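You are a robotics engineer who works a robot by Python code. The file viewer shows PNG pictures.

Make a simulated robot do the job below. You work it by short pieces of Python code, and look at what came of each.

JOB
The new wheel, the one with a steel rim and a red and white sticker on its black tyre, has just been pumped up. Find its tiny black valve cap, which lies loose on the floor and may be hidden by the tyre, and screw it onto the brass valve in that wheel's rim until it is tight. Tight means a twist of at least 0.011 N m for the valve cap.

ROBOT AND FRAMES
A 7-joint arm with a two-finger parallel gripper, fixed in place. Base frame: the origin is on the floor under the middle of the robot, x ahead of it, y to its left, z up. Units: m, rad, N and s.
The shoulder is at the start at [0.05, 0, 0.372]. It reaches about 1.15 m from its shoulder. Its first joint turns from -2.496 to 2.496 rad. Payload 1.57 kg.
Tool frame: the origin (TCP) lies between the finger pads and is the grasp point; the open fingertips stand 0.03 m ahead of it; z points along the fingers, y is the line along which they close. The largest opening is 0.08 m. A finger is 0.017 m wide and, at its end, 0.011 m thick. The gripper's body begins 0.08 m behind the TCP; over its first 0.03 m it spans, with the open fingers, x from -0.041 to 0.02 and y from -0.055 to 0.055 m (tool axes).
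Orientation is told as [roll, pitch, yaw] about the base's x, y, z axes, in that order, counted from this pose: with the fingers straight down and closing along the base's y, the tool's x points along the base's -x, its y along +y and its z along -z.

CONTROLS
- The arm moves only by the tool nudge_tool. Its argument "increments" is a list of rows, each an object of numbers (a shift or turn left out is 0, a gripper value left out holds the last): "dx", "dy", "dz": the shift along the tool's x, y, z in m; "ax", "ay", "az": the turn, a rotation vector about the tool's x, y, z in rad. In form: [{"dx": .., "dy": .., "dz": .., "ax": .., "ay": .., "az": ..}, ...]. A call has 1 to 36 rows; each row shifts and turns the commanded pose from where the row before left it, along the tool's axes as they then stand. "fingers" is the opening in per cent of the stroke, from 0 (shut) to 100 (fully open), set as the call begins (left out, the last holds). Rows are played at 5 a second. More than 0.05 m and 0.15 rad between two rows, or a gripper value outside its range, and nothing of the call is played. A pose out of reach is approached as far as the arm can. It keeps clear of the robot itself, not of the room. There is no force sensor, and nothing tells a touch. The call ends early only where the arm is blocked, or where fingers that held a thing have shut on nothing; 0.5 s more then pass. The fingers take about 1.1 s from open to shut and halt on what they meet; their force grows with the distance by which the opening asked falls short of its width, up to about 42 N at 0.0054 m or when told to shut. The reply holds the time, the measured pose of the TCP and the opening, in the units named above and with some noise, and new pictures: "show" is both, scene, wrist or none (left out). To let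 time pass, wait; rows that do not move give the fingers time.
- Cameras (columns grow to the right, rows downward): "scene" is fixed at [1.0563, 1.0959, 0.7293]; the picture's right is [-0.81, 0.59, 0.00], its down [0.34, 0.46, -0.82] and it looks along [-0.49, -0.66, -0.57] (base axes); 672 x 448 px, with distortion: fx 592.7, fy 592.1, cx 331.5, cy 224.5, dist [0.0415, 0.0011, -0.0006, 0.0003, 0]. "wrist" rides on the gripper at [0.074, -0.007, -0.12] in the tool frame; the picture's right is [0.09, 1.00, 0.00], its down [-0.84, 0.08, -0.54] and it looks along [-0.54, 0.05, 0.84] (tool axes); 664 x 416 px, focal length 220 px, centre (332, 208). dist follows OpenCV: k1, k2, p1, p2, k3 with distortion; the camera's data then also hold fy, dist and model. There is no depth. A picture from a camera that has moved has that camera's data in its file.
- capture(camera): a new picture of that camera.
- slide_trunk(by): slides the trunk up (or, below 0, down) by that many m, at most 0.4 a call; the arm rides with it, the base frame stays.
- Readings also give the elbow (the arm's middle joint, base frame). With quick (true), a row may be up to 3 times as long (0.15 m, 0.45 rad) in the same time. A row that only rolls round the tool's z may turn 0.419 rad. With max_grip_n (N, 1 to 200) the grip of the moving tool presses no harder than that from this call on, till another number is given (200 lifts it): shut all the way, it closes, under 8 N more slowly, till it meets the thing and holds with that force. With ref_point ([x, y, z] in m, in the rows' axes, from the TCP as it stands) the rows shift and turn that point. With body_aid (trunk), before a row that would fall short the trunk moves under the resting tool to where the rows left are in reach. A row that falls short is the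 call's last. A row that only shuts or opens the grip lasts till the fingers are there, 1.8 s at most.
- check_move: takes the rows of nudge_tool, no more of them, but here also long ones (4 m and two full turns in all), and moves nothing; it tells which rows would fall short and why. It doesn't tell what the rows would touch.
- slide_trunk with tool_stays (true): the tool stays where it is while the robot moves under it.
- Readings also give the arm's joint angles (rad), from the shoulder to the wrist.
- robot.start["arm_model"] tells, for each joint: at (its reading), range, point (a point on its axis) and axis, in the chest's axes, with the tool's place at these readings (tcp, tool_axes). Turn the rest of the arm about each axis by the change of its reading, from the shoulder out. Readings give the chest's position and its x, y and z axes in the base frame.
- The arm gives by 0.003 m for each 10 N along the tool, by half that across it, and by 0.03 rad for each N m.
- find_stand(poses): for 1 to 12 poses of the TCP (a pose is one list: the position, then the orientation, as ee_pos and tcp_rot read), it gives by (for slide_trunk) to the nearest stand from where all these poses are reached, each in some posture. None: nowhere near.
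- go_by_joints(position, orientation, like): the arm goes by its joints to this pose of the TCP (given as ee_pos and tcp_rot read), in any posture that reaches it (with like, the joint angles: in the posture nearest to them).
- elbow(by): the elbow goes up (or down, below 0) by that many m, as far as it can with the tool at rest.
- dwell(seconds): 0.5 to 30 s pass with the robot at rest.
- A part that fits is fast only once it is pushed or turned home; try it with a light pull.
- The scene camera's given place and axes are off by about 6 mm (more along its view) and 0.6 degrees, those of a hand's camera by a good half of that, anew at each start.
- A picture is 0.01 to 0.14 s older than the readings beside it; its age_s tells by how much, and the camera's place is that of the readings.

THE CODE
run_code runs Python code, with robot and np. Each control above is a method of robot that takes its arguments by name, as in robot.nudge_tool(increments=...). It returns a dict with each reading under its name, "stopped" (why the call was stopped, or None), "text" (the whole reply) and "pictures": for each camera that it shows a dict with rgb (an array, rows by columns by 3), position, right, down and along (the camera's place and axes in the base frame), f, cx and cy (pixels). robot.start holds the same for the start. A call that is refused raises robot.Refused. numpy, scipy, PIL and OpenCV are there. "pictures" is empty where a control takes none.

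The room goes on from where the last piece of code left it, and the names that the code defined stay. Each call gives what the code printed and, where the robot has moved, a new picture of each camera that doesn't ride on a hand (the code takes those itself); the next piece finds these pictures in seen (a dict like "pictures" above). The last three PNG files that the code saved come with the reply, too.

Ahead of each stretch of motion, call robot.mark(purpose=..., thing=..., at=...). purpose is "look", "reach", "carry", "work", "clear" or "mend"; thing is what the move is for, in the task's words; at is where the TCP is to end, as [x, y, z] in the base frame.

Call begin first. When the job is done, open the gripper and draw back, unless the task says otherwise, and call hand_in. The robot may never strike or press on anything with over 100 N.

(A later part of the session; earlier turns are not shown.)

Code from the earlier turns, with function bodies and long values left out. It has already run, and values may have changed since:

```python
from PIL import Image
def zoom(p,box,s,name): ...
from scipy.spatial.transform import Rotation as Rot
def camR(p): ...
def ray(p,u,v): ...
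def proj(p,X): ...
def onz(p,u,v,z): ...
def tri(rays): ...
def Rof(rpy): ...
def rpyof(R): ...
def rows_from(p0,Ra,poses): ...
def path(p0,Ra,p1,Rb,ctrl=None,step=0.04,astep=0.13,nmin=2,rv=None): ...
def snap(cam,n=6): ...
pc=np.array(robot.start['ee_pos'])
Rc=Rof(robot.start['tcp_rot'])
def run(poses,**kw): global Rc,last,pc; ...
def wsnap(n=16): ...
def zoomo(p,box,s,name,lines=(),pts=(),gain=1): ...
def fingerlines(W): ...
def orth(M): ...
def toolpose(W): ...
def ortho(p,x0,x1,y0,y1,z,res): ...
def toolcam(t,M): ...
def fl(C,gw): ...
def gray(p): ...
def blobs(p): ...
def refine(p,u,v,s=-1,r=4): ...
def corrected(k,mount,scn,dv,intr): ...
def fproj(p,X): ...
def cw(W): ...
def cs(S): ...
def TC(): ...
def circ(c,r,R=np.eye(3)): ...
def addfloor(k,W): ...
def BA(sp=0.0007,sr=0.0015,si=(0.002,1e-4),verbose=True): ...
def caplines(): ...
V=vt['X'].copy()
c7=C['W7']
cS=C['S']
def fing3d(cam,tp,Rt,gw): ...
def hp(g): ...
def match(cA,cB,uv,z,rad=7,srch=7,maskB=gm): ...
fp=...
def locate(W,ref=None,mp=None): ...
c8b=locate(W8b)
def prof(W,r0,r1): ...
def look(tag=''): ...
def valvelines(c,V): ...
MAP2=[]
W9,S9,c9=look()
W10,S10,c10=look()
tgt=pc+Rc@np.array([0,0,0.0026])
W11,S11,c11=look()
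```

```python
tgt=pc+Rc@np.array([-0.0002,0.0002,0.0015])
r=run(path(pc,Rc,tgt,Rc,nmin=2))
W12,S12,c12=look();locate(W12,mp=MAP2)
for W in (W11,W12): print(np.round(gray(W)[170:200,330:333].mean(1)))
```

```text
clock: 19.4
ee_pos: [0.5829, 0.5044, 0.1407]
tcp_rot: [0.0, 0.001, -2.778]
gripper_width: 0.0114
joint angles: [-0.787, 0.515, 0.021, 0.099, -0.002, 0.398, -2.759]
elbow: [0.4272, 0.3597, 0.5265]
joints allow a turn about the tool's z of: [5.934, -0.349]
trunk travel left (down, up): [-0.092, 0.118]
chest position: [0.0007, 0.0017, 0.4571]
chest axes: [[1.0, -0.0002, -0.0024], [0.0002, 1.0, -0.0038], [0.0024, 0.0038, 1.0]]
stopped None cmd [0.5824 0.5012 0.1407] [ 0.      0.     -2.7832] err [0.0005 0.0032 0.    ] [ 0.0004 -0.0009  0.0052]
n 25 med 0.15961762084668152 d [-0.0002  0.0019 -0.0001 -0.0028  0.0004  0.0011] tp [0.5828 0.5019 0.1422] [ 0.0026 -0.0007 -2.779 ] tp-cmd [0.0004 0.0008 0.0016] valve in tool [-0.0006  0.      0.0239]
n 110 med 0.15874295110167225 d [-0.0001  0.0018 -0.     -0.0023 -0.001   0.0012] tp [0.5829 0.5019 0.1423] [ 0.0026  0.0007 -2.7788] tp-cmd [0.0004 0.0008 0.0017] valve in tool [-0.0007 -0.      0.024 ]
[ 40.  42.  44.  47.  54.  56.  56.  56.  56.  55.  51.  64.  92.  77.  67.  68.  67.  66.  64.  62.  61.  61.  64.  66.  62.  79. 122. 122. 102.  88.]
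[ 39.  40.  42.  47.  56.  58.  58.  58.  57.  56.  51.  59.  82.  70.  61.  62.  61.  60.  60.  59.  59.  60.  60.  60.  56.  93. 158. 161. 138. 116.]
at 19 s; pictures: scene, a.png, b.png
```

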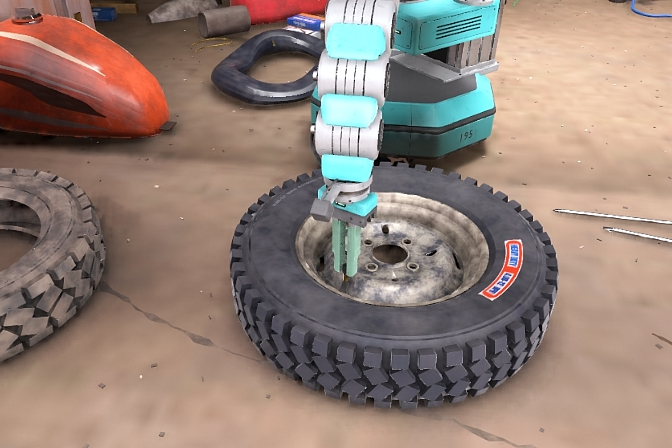

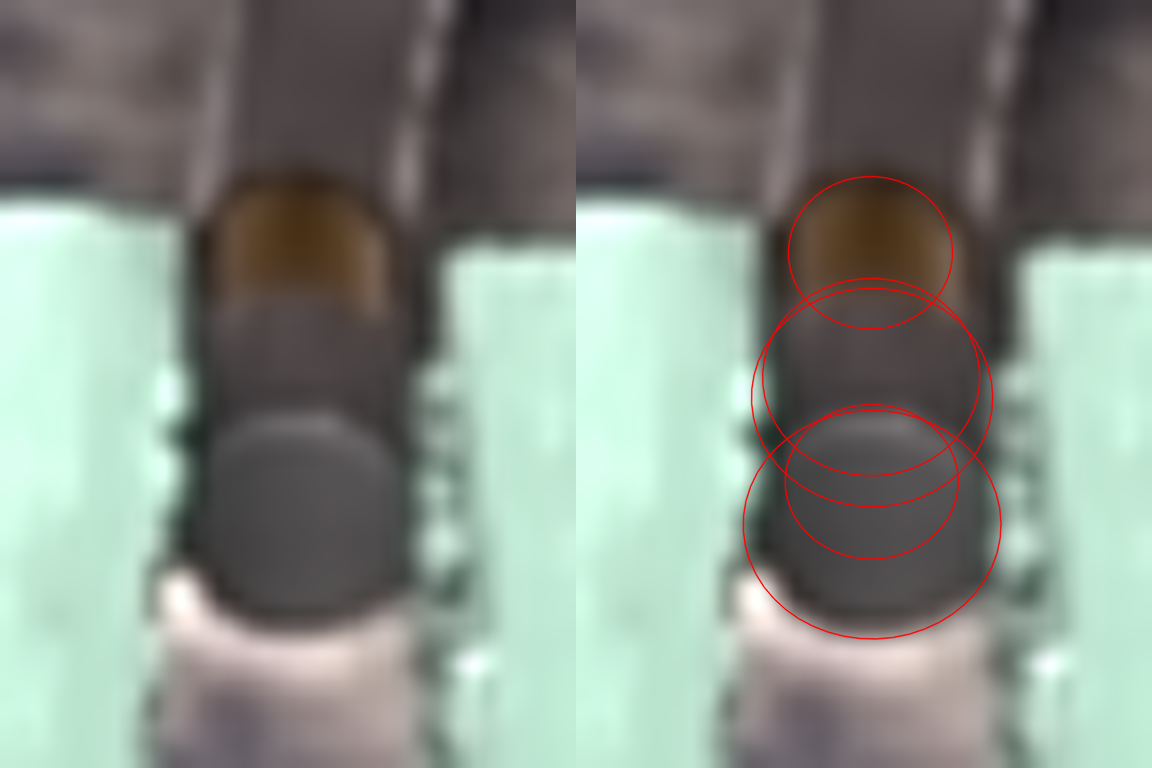

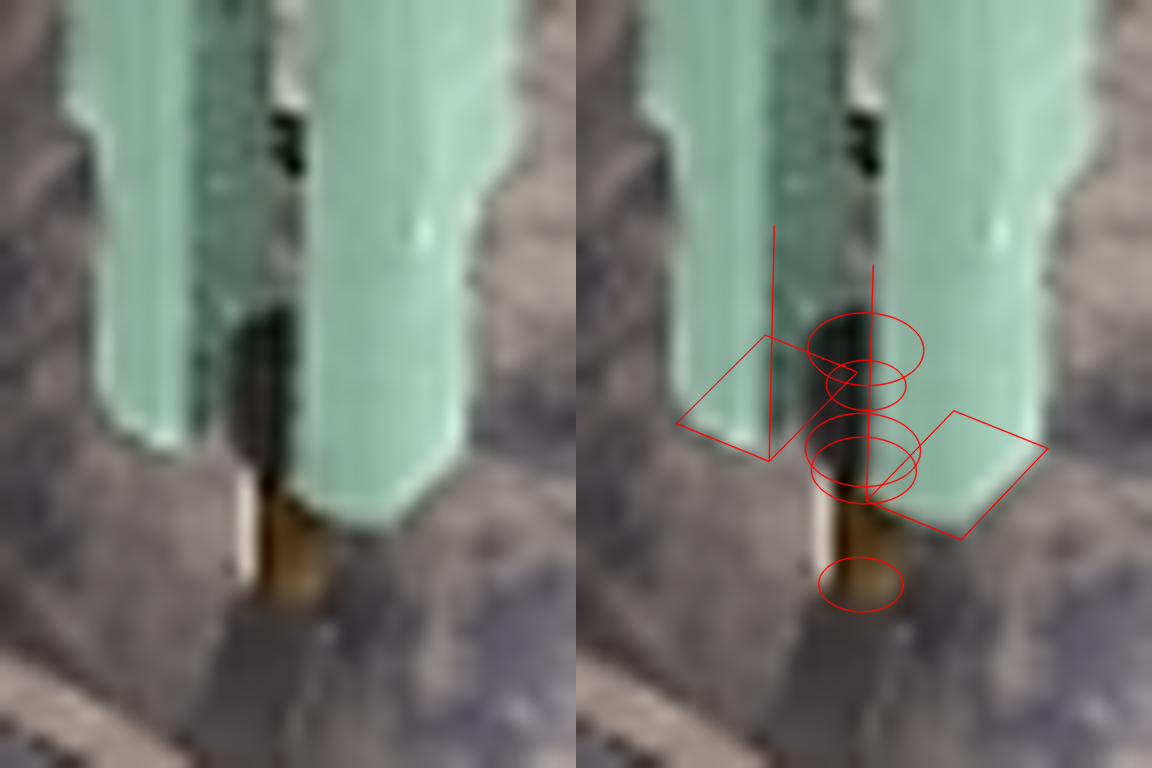

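```python
tgt=pc+Rc@np.array([-0.0002,0,0.0017])
r=run(path(pc,Rc,tgt,Rc,nmin=2))
W13,S13,c13=look();locate(W13,mp=MAP2)
for W in (W12,W13): print(np.round(gray(W)[170:200,330:333].mean(1)))
```

```text
clock: 20.0
ee_pos: [0.5829, 0.5044, 0.1407]
tcp_rot: [0.0, 0.003, -2.779]
gripper_width: 0.0113
joint angles: [-0.785, 0.513, 0.019, 0.101, -0.002, 0.396, -2.758]
elbow: [0.4272, 0.3597, 0.5265]
joints allow a turn about the tool's z of: [5.934, -0.349]
trunk travel left (down, up): [-0.092, 0.118]
chest position: [0.0006, 0.0016, 0.4572]
chest axes: [[1.0, -0.0001, -0.002], [0.0001, 1.0, -0.0035], [0.002, 0.0035, 1.0]]
stopped None cmd [0.5822 0.5011 0.139 ] [ 0.      0.     -2.7832] err [0.0007 0.0033 0.0017] [ 0.0011 -0.0028  0.0042]
n 26 med 0.14957953593632922 d [ 0.     -0.      0.0001 -0.002  -0.0034  0.0004] tp [0.5822 0.5018 0.1424] [ 0.0013  0.007  -2.7797] tp-cmd [0.     0.0007 0.0034] valve in tool [-0.0002  0.0001  0.024 ]
n 115 med 0.16712199050272147 d [ 0.0005  0.0002 -0.     -0.0034 -0.0006  0.0017] tp [0.5827 0.5019 0.1422] [ 0.0017  0.0039 -2.7784] tp-cmd [0.0005 0.0008 0.0032] valve in tool [-0.0006  0.0001  0.0238]
[ 39.  40.  42.  47.  56.  58.  58.  58.  57.  56.  51.  59.  82.  70.  61.  62.  61.  60.  60.  59.  59.  60.  60.  60.  56.  93. 158. 161. 138. 116.]
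[ 39.  41.  43.  48.  56.  58.  58.  57.  56.  55.  51.  59.  82.  69.  61.  61.  60.  60.  60.  58.  58.  59.  59.  59.  54.  92. 158. 162. 140. 118.]
at 20 s; pictures: scene, a.png, b.png
```

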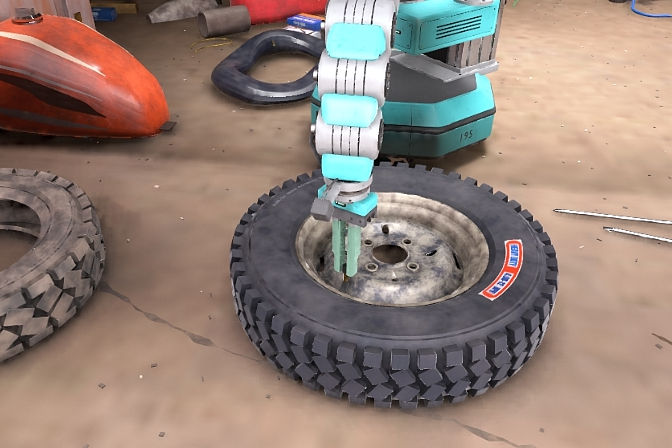

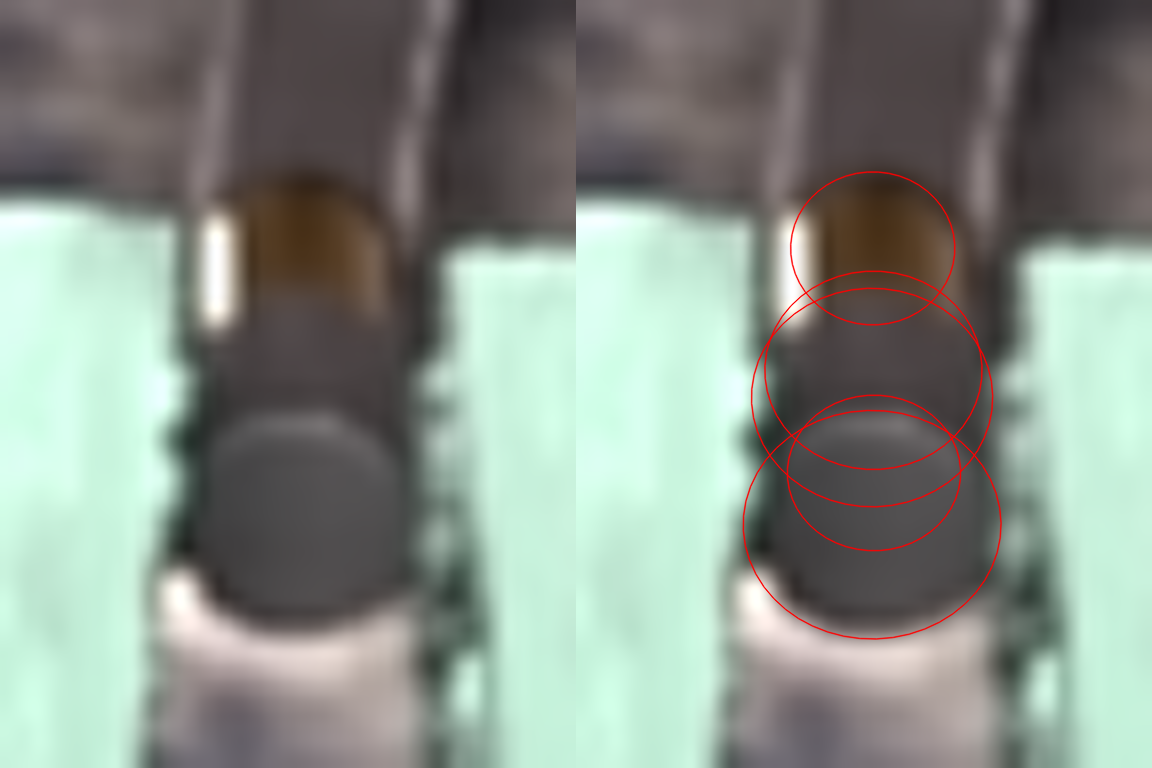

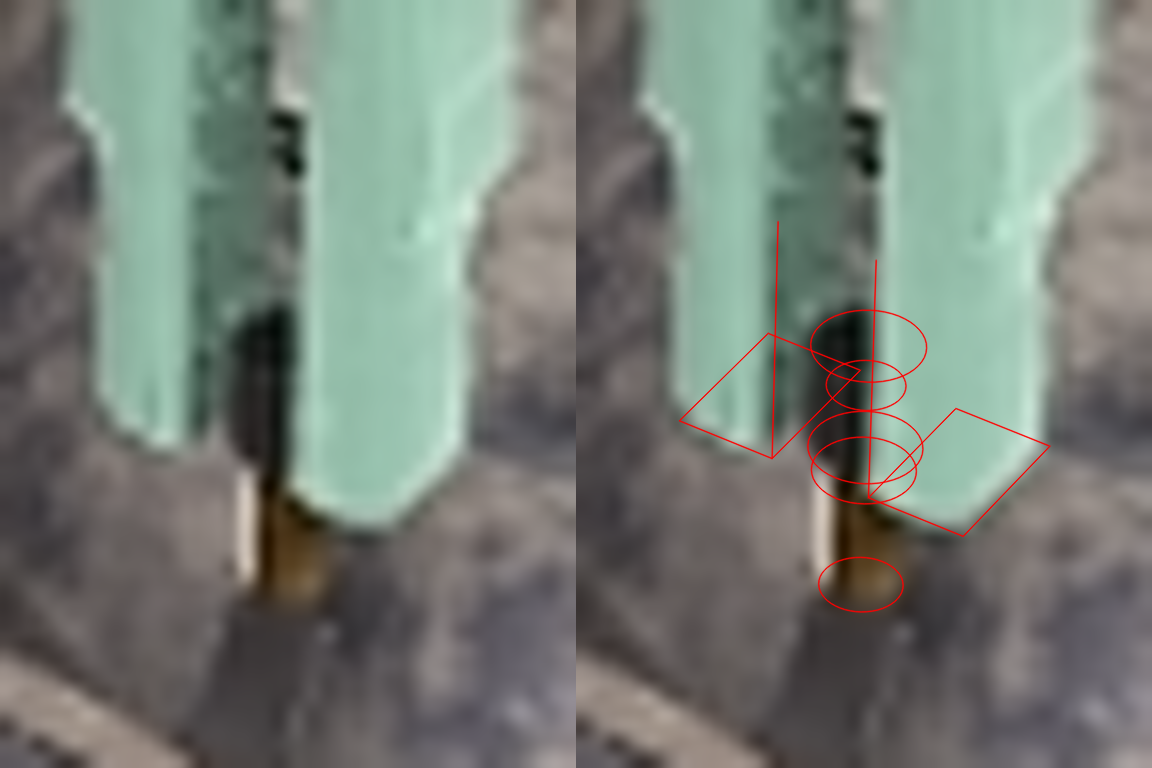

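```python
axT=np.array([-0.0004,0,0])
def turn(ang,dz=0,astep=0.26,shift=np.zeros(3)):
    n=int(np.ceil(abs(ang)/astep*1.2));u=np.linspace(0,1,n+1)[1:];ts=0.6*u+0.4*(3*u*u-2*u**3)
    a=pc+Rc@axT;out=[]
    for t in ts:
        R=Rc@Rot.from_rotvec([0,0,ang*t]).as_matrix();out.append((a-R@axT+t*(np.array([0,0,-dz])+shift),R))
    return out
robot.mark(purpose='work',thing='valve cap',at=[0.5825,0.5017,0.141])
r=run(turn(2.9,dz=0.0001))
W14,S14,c14=look();locate(W14,mp=MAP2)
for W in (W13,W14): print(np.round(gray(W)[170:200,330:333].mean(1)))
zoom(W14,(0,0,664,416),2,'c.png')
```

```text
clock: 23.2
ee_pos: [0.5805, 0.502, 0.139]
tcp_rot: [0.005, 0.004, 0.602]
gripper_width: 0.0114
joint angles: [-1.182, 0.56, 0.291, 0.026, 0.07, 0.457, -0.014]
elbow: [0.4015, 0.3754, 0.4911]
joints allow a turn about the tool's z of: [2.967, -3.316]
trunk travel left (down, up): [-0.092, 0.118]
chest position: [0.0005, 0.0004, 0.4539]
chest axes: [[1.0, -0.0002, -0.0013], [0.0002, 1.0, -0.0031], [0.0013, 0.0031, 1.0]]
stopped None cmd [0.5815 0.5007 0.1389] [0.  0.  0.6] err [-0.001   0.0013  0.0001] [0.0019 0.0061 0.002 ]
n 8 med 0.1465518618061975 d [ 0.0034 -0.0012 -0.     -0.0011  0.001   0.0032] tp [0.5826 0.5015 0.1398] [0.0041 0.0042 0.6051] tp-cmd [0.0011 0.0008 0.0009] valve in tool [0.0001 0.0002 0.0214]
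n 12 med 0.2082493712485416 d [ 0.0031 -0.0012  0.0013 -0.001  -0.0078  0.0023] tp [0.5822 0.5016 0.1411] [-0.0009 -0.003   0.6042] tp-cmd [0.0007 0.0008 0.0022] valve in tool [-0.      0.0001  0.0227]
[ 39.  41.  43.  48.  56.  58.  58.  57.  56.  55.  51.  59.  82.  69.  61.  61.  60.  60.  60.  58.  58.  59.  59.  59.  54.  92. 158. 162. 140. 118.]
[ 56.  57.  57.  97. 145.  88.  24.  25.  27.  26.  24.  46.  83.  91.  90.  89.  87.  85.  87.  89.  91.  95.  95.  94.  92. 100. 111.  88.  76.  77.]
at 23 s; pictures: scene, a.png, b.png, c.png
```

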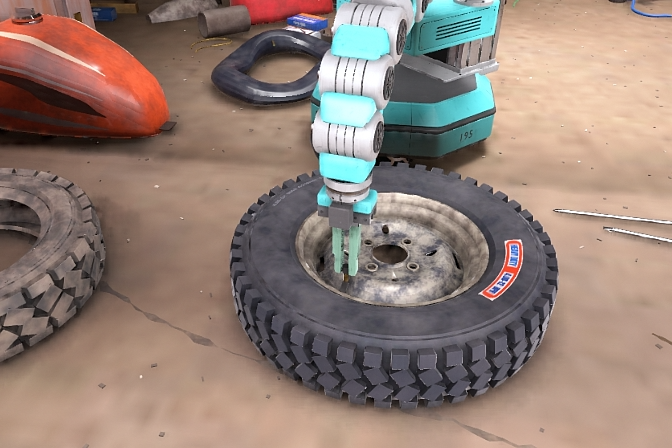

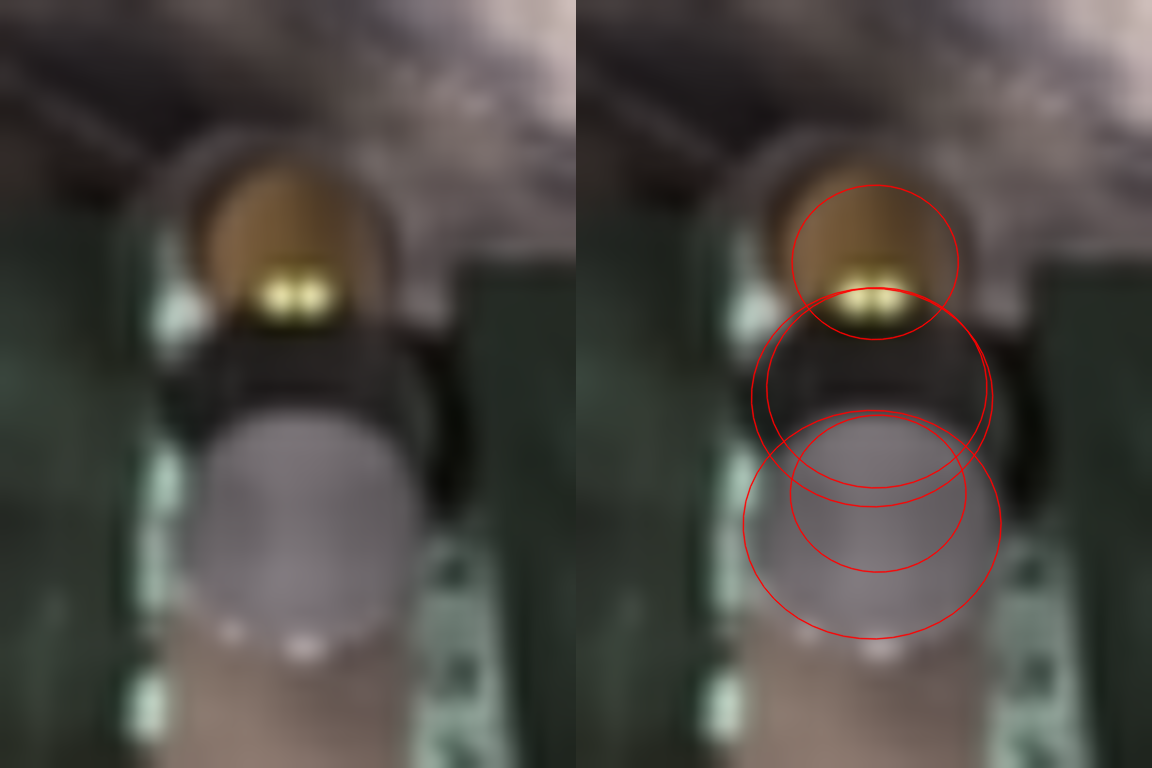

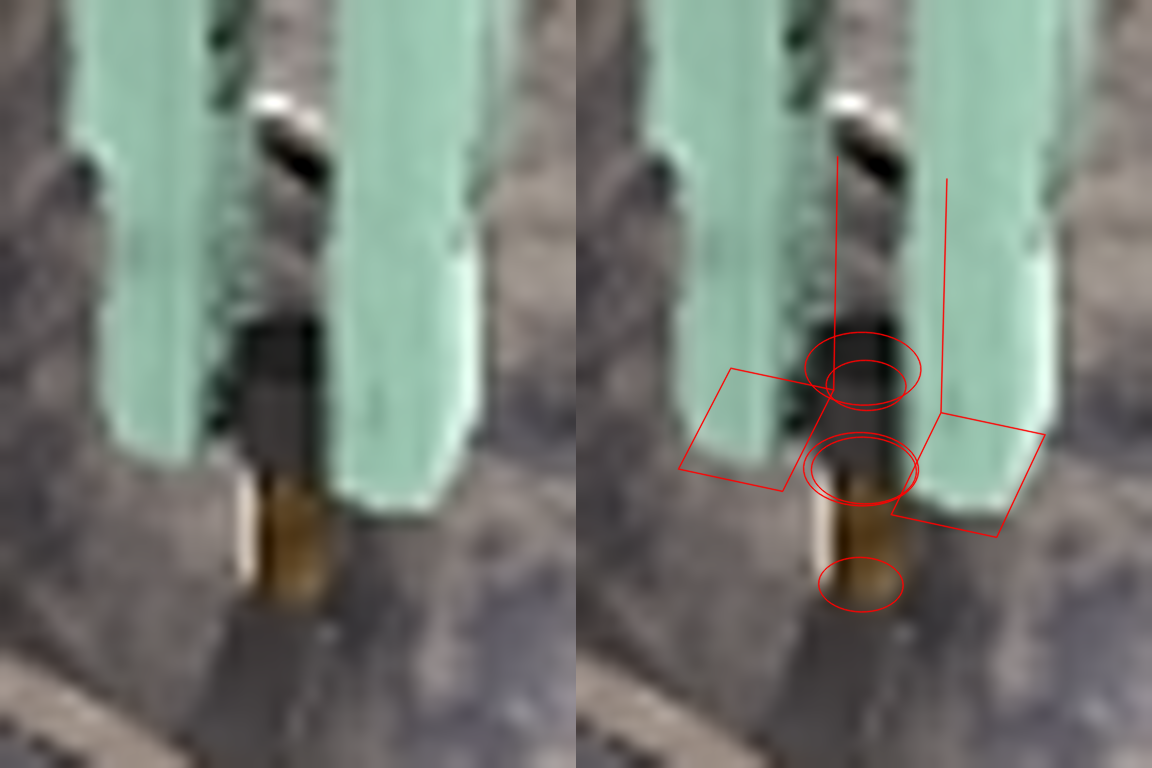

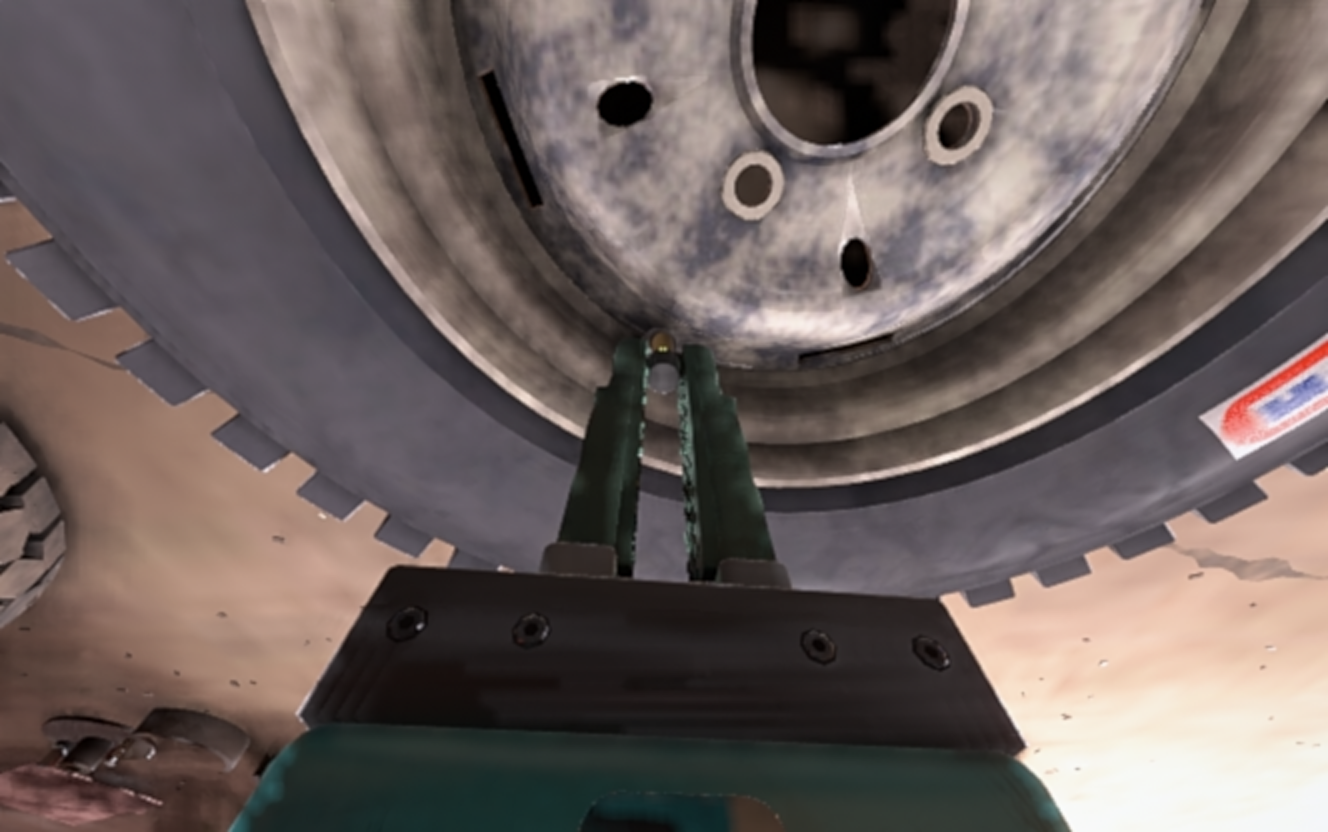

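```python
ps=turn(2.85,dz=0.0006)
print(robot.check_move(increments=rows_from(pc,Rc,ps))['text'])
r=run(ps)
W15,S15,c15=look();locate(W15,mp=MAP2)
for W in (W13,W15): print(np.round(gray(W)[170:200,330:333].mean(1)))
zoom(W15,(0,0,664,416),2,'c.png')
```

```text
every row is in reach
clock: 26.4
ee_pos: [0.5811, 0.5025, 0.1382]
tcp_rot: [-0.006, 0.001, -2.248]
gripper_width: 0.0113
joint angles: [-1.21, 0.572, 0.311, 0.01, 0.096, 0.468, 2.827]
elbow: [0.396, 0.3754, 0.4838]
joints allow a turn about the tool's z of: [0.175, -6.109]
trunk travel left (down, up): [-0.092, 0.118]
chest position: [0.0007, 0.0007, 0.4543]
chest axes: [[1.0, 0.0001, -0.0018], [-0.0001, 1.0, -0.0039], [0.0018, 0.0039, 1.0]]
stopped None cmd [0.5821 0.5013 0.1383] [ 0.    0.   -2.25] err [-0.001   0.0012 -0.0001] [0.0045 0.004  0.002 ]
n 17 med 0.14965912027462025 d [ 0.0011  0.0005  0.0013 -0.0003 -0.0135  0.0119] tp [0.5823 0.5015 0.1403] [ 0.0017  0.0092 -2.2364] tp-cmd [0.0002 0.0003 0.002 ] valve in tool [-0.0001 -0.0001  0.0219]
n 29 med 0.26532474975421394 d [ 0.0017 -0.0002  0.0003 -0.001   0.0002  0.0046] tp [0.5828 0.5008 0.1392] [-0.0085  0.0001 -2.2437] tp-cmd [ 0.0007 -0.0005  0.001 ] valve in tool [ 0.0003 -0.0008  0.0209]
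[ 39.  41.  43.  48.  56.  58.  58.  57.  56.  55.  51.  59.  82.  69.  61.  61.  60.  60.  60.  58.  58.  59.  59.  59.  54.  92. 158. 162. 140. 118.]
[ 47.  46.  47.  51.  59.  62.  63.  64.  65.  66.  65.  62.  53.  47.  46.  46.  46.  45.  44.  44.  44.  45.  45.  46.  45.  47.  82. 125. 134. 135.]
at 26 s; pictures: scene, a.png, b.png, c.png
```

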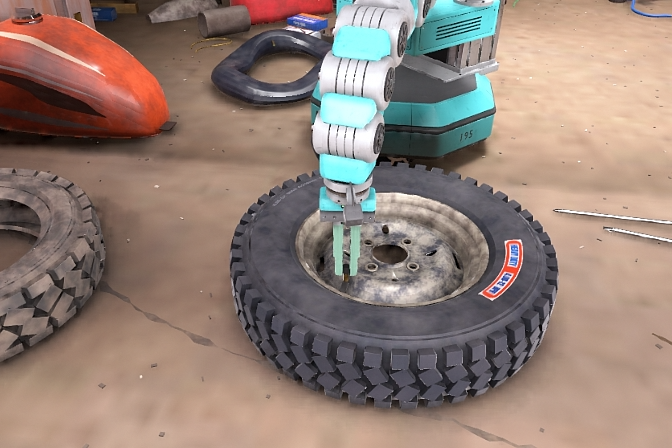

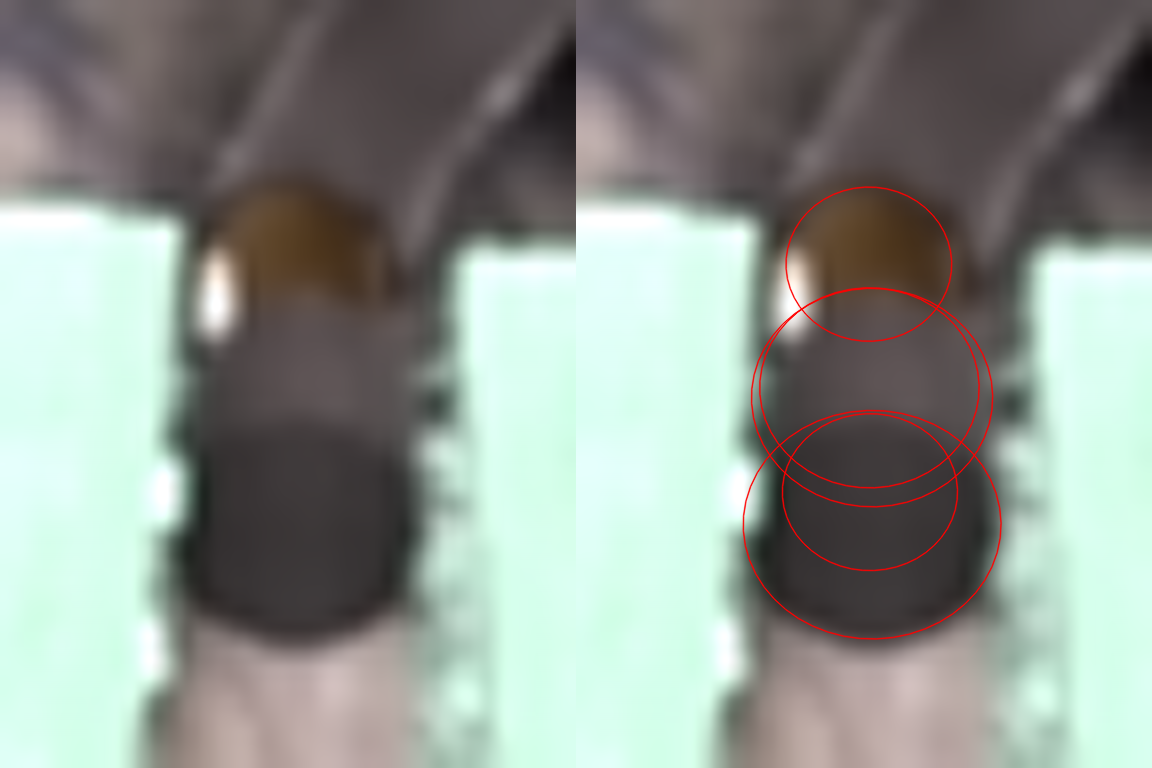

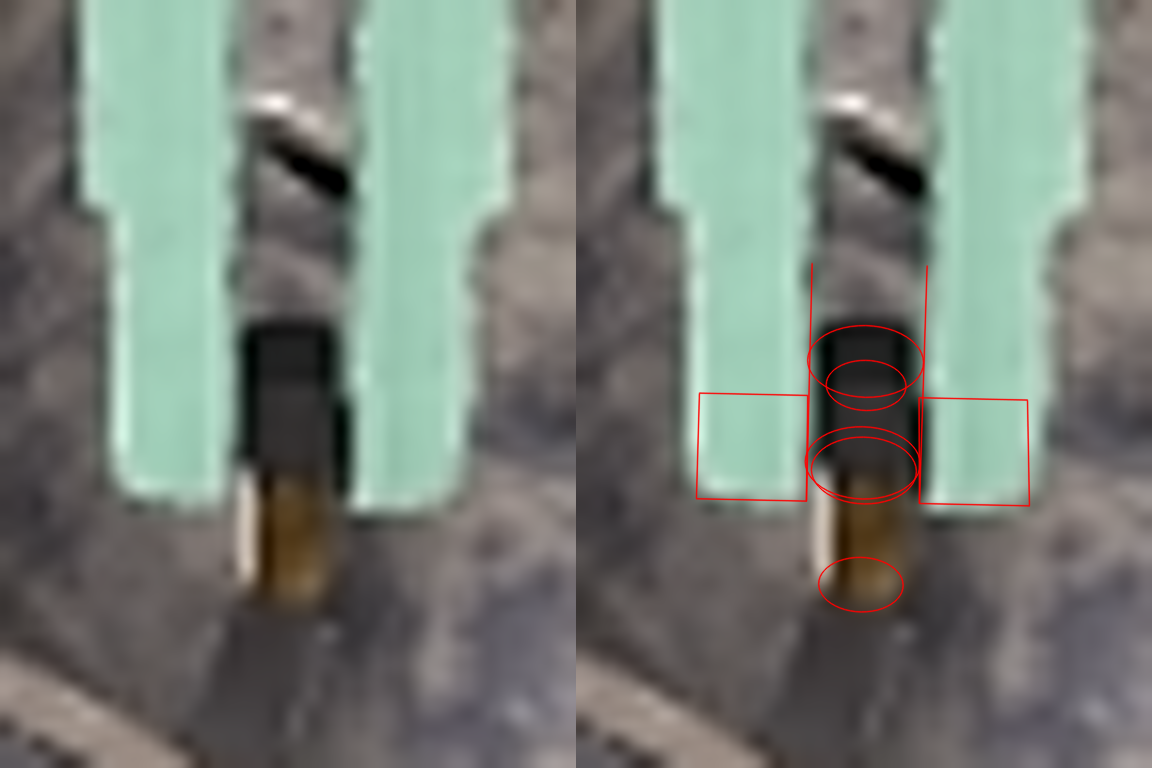

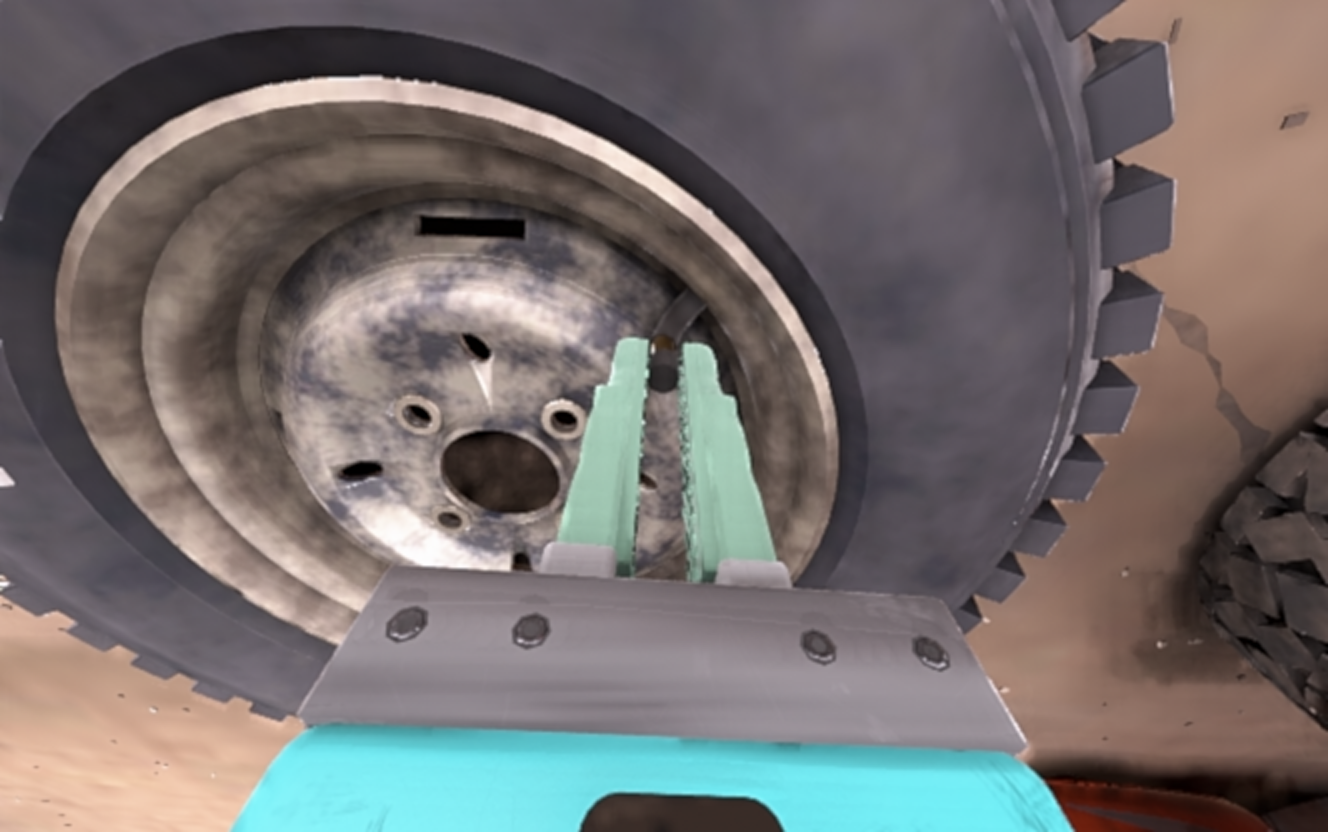

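```python
robot.mark(purpose='work',thing='valve cap',at=[0.5823,0.5014,0.1395])
r=run([(pc,Rc)],fingers=28)
W16=wsnap(32);S16=snap('scene',6)
r=run(turn(-5.75,dz=-0.0012,astep=0.40,shift=np.array([0.0002,0.0002,0])))
W17,S17,c17=look();locate(W17,mp=MAP2)
Image.fromarray(np.hstack([zoomo(W,(313,156,349,204),16,None,gain=1.6) for W in (W16,W17)])).save('c.png')
```

```text
clock: 27.7
ee_pos: [0.5815, 0.5018, 0.1383]
tcp_rot: [-0.006, -0.001, -2.248]
gripper_width: 0.0223
joint angles: [-1.211, 0.572, 0.311, 0.012, 0.096, 0.468, 2.827]
elbow: [0.396, 0.3754, 0.4838]
joints allow a turn about the tool's z of: [0.175, -6.109]
trunk travel left (down, up): [-0.092, 0.118]
chest position: [0.0009, 0.0008, 0.4542]
chest axes: [[1.0, 0.0, -0.0021], [0.0, 1.0, -0.004], [0.0021, 0.004, 1.0]]
stopped None cmd [0.5821 0.5013 0.1383] [ 0.    0.   -2.25] err [-0.0006  0.0005  0.    ] [0.003  0.0053 0.002 ]
clock: 31.9
ee_pos: [0.5804, 0.5011, 0.1387]
tcp_rot: [-0.002, -0.006, -2.783]
gripper_width: 0.0223
joint angles: [-0.347, 0.571, -0.278, 0.023, -0.072, 0.454, -2.585]
elbow: [0.4471, 0.3263, 0.493]
joints allow a turn about the tool's z of: [5.934, -0.349]
trunk travel left (down, up): [-0.092, 0.118]
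chest position: [0.0015, 0.0015, 0.468]
chest axes: [[1.0, -0.0005, -0.0024], [0.0005, 1.0, -0.0034], [0.0024, 0.0034, 1.0]]
stopped None cmd [0.5824 0.5013 0.1395] [ 0.      0.     -2.7832] err [-0.002  -0.0002 -0.0008] [-0.0002  0.0063  0.0002]
n 25 med 0.16489334546255208 d [ 0.0009  0.0003  0.0019 -0.0043 -0.0021  0.0028] tp [0.5807 0.5013 0.1413] [ 0.0016 -0.007  -2.7816] tp-cmd [-0.0017  0.      0.0018] valve in tool [0.0017 0.0002 0.0229]
n 104 med 0.17974449832846062 d [ 0.001   0.0003  0.0017 -0.0031 -0.0025  0.0028] tp [0.5808 0.5013 0.1411] [ 0.0007 -0.0063 -2.7816] tp-cmd [-0.0016  0.      0.0016] valve in tool [0.0016 0.0002 0.0227]
at 32 s; pictures: scene, a.png, b.png, c.png
```

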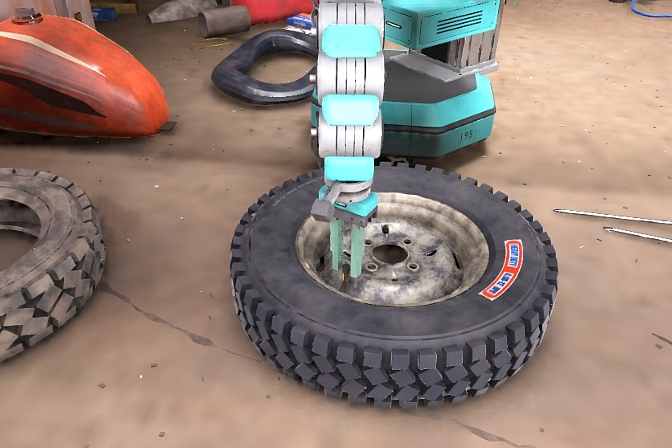

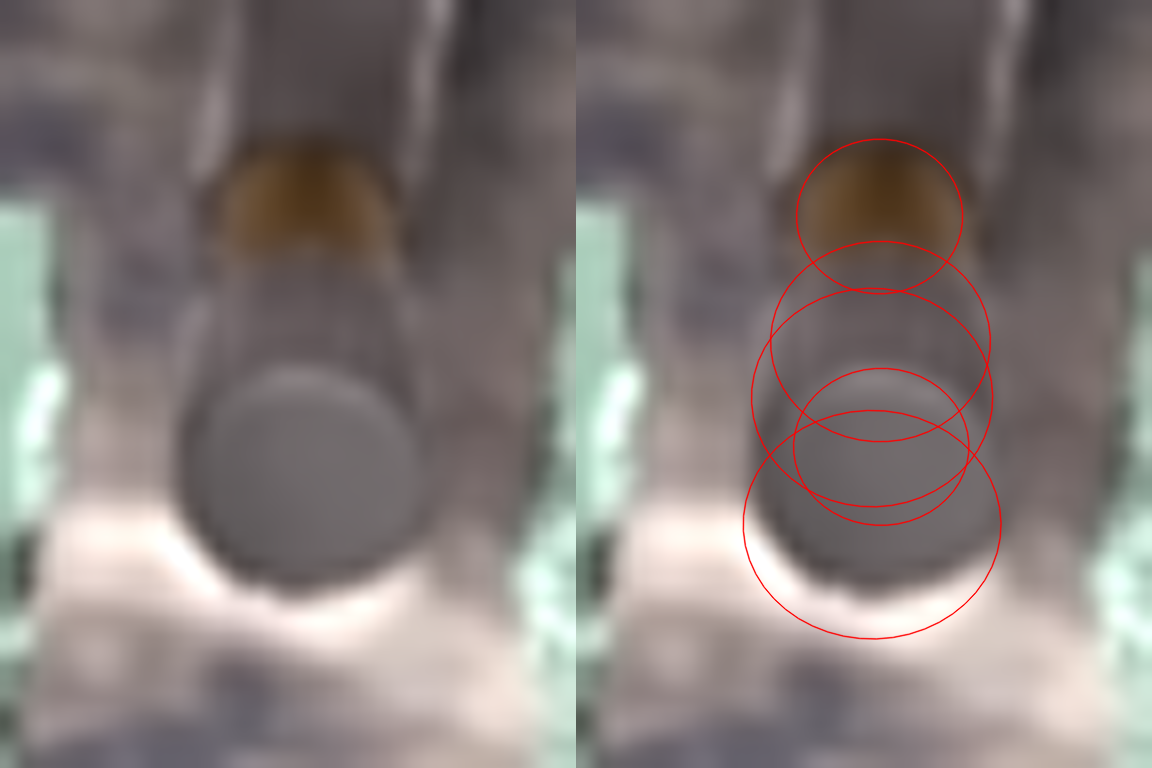

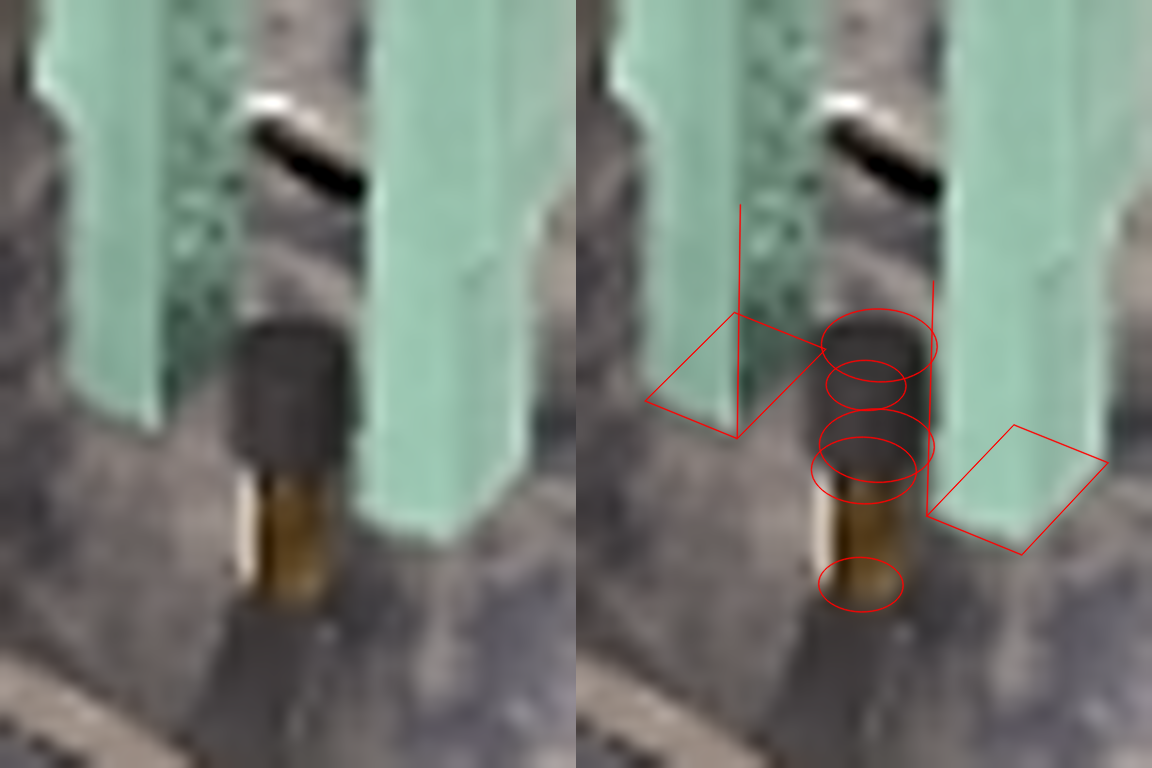

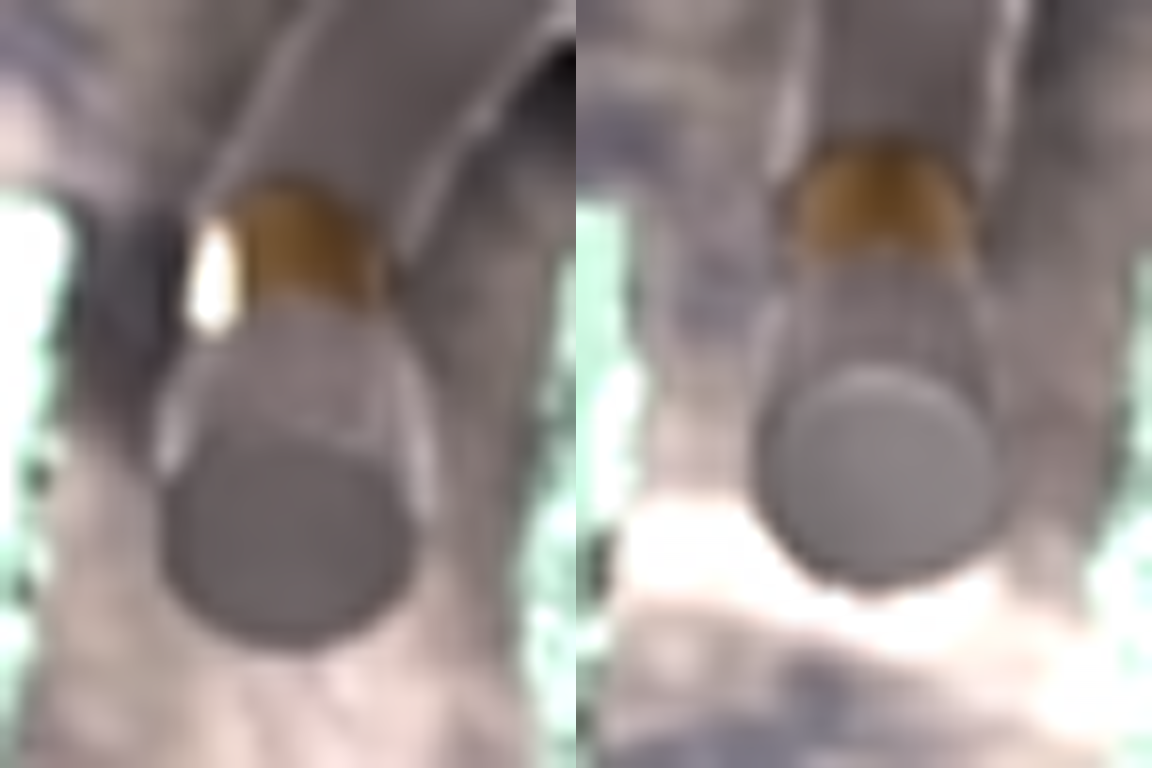

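```python
q=pc+Rc@np.array([0.0012,0.0002,0.0003])
r=run([(q,Rc)]*5,fingers=0,max_grip_n=7)
W18=wsnap(24);S18=snap('scene',4);c18=locate(W18,mp=MAP2)
axT=np.array([0.,0,0])
ps=turn(5.75,dz=0.0005,astep=0.3,shift=np.array([0.5822,0.5013,pc[2]])-pc)
ck=robot.check_move(increments=rows_from(pc,Rc,ps))['text'];print(ck)
if 'every row' in ck and 0.010<r['gripper_width']<0.0125:
    r=run(ps)
    W19,S19,c19=look()
    for W in (W15,W18,W19): print(np.round(gray(W)[170:200,330:333].mean(1)))
    for S in (S13,S14,S15,S16,S17,S18,S19): print(np.round(gray(S)[260:277,345:347].mean(1)))
    Image.fromarray(np.hstack([zoomo(W,(313,156,349,204),12,None,gain=1.6) for W in (W15,W18,W19)])).save('c.png')
```

```text
clock: 33.0
ee_pos: [0.5813, 0.5028, 0.1389]
tcp_rot: [-0.004, -0.007, -2.781]
gripper_width: 0.0117
joint angles: [-0.347, 0.574, -0.278, 0.017, -0.073, 0.459, -2.59]
elbow: [0.4489, 0.3272, 0.49]
joints allow a turn about the tool's z of: [5.934, -0.349]
trunk travel left (down, up): [-0.102, 0.108]
chest position: [0.0008, 0.0017, 0.4666]
chest axes: [[1.0, 0.0, -0.0027], [0.0, 1.0, -0.0036], [0.0027, 0.0036, 1.0]]
stopped None cmd [0.5836 0.5015 0.1392] [ 0.      0.     -2.7832] err [-0.0023  0.0013 -0.0003] [0.0013 0.008  0.0022]
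n 110 med 0.16818250291670722 d [ 0.0001  0.0008  0.0003  0.001  -0.0015  0.0009] tp [0.5824 0.5018 0.1392] [-0.0023 -0.0058 -2.7821] tp-cmd [-0.0012  0.0002 -0.    ] valve in tool [-0.0001  0.0001  0.0208]
every row is in reach
clock: 38.1
ee_pos: [0.5799, 0.5025, 0.1394]
tcp_rot: [-0.008, -0.002, -2.247]
gripper_width: 0.0117
joint angles: [-1.155, 0.576, 0.274, 0.021, 0.091, 0.452, 2.841]
elbow: [0.4002, 0.3785, 0.4948]
joints allow a turn about the tool's z of: [0.175, -6.109]
trunk travel left (down, up): [-0.102, 0.108]
chest position: [0.0006, 0.0027, 0.4744]
chest axes: [[1.0, 0.0004, -0.0023], [-0.0004, 1.0, -0.0043], [0.0023, 0.0043, 1.0]]
stopped None cmd [0.5822 0.5013 0.1387] [ 0.    0.   -2.25] err [-0.0023  0.0012  0.0007] [0.0035 0.0075 0.003 ]
n 17 med 0.1659693978503788 d [ 0.0004  0.0008  0.0016  0.0035 -0.0105 -0.0001] tp [0.582  0.5012 0.141 ] [-0.0001  0.005  -2.2457] tp-cmd [-0.0002 -0.0001  0.0023] valve in tool [ 0.0004 -0.0001  0.0226]
[ 47.  46.  47.  51.  59.  62.  63.  64.  65.  66.  65.  62.  53.  47.  46.  46.  46.  45.  44.  44.  44.  45.  45.  46.  45.  47.  82. 125. 134. 135.]
[ 36.  37.  39.  43.  50.  57.  58.  59.  59.  59.  58.  55.  63.  88.  75.  66.  67.  67.  67.  66.  65.  65.  65.  65.  64.  58. 101. 174. 178. 147.]
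[ 48.  48.  51.  55.  56.  58.  61.  63.  64.  65.  69.  76.  60.  51.  51.  51.  50.  49.  47.  46.  47.  50.  51.  51.  53.  86. 128. 136. 137. 138.]
[124. 108. 111.  68.  52.  54.  52.  71.  68.  76.  80.  76.  79.  92. 100.  43.  44.]
[115.  92.  82.  58.  30.  34.  34.  32.  52.  53.  52.  53.  55.  54.  69.  66.  61.]
[121. 101.  88.  79.  26.  33.  34.  33.  50.  50.  49.  50.  48.  44.  64.  62.  59.]
[133. 110.  95.  86.  45.  52.  52.  52.  70.  68.  67.  67.  63.  59.  72.  66.  61.]
[136. 111.  96.  88.  48.  54.  55.  55.  64.  59.  57.  58.  57.  56.  70.  65.  61.]
[132. 108. 100.  83.  21.  30.  29.  32.  68.  60.  58.  55.  55.  54.  67.  65.  61.]
[123. 100.  86.  88.  33.  41.  46.  46.  43.  33.  34.  38.  40.  45.  40.  51.  54.]
at 38 s; pictures: scene, a.png, b.png, c.png
```

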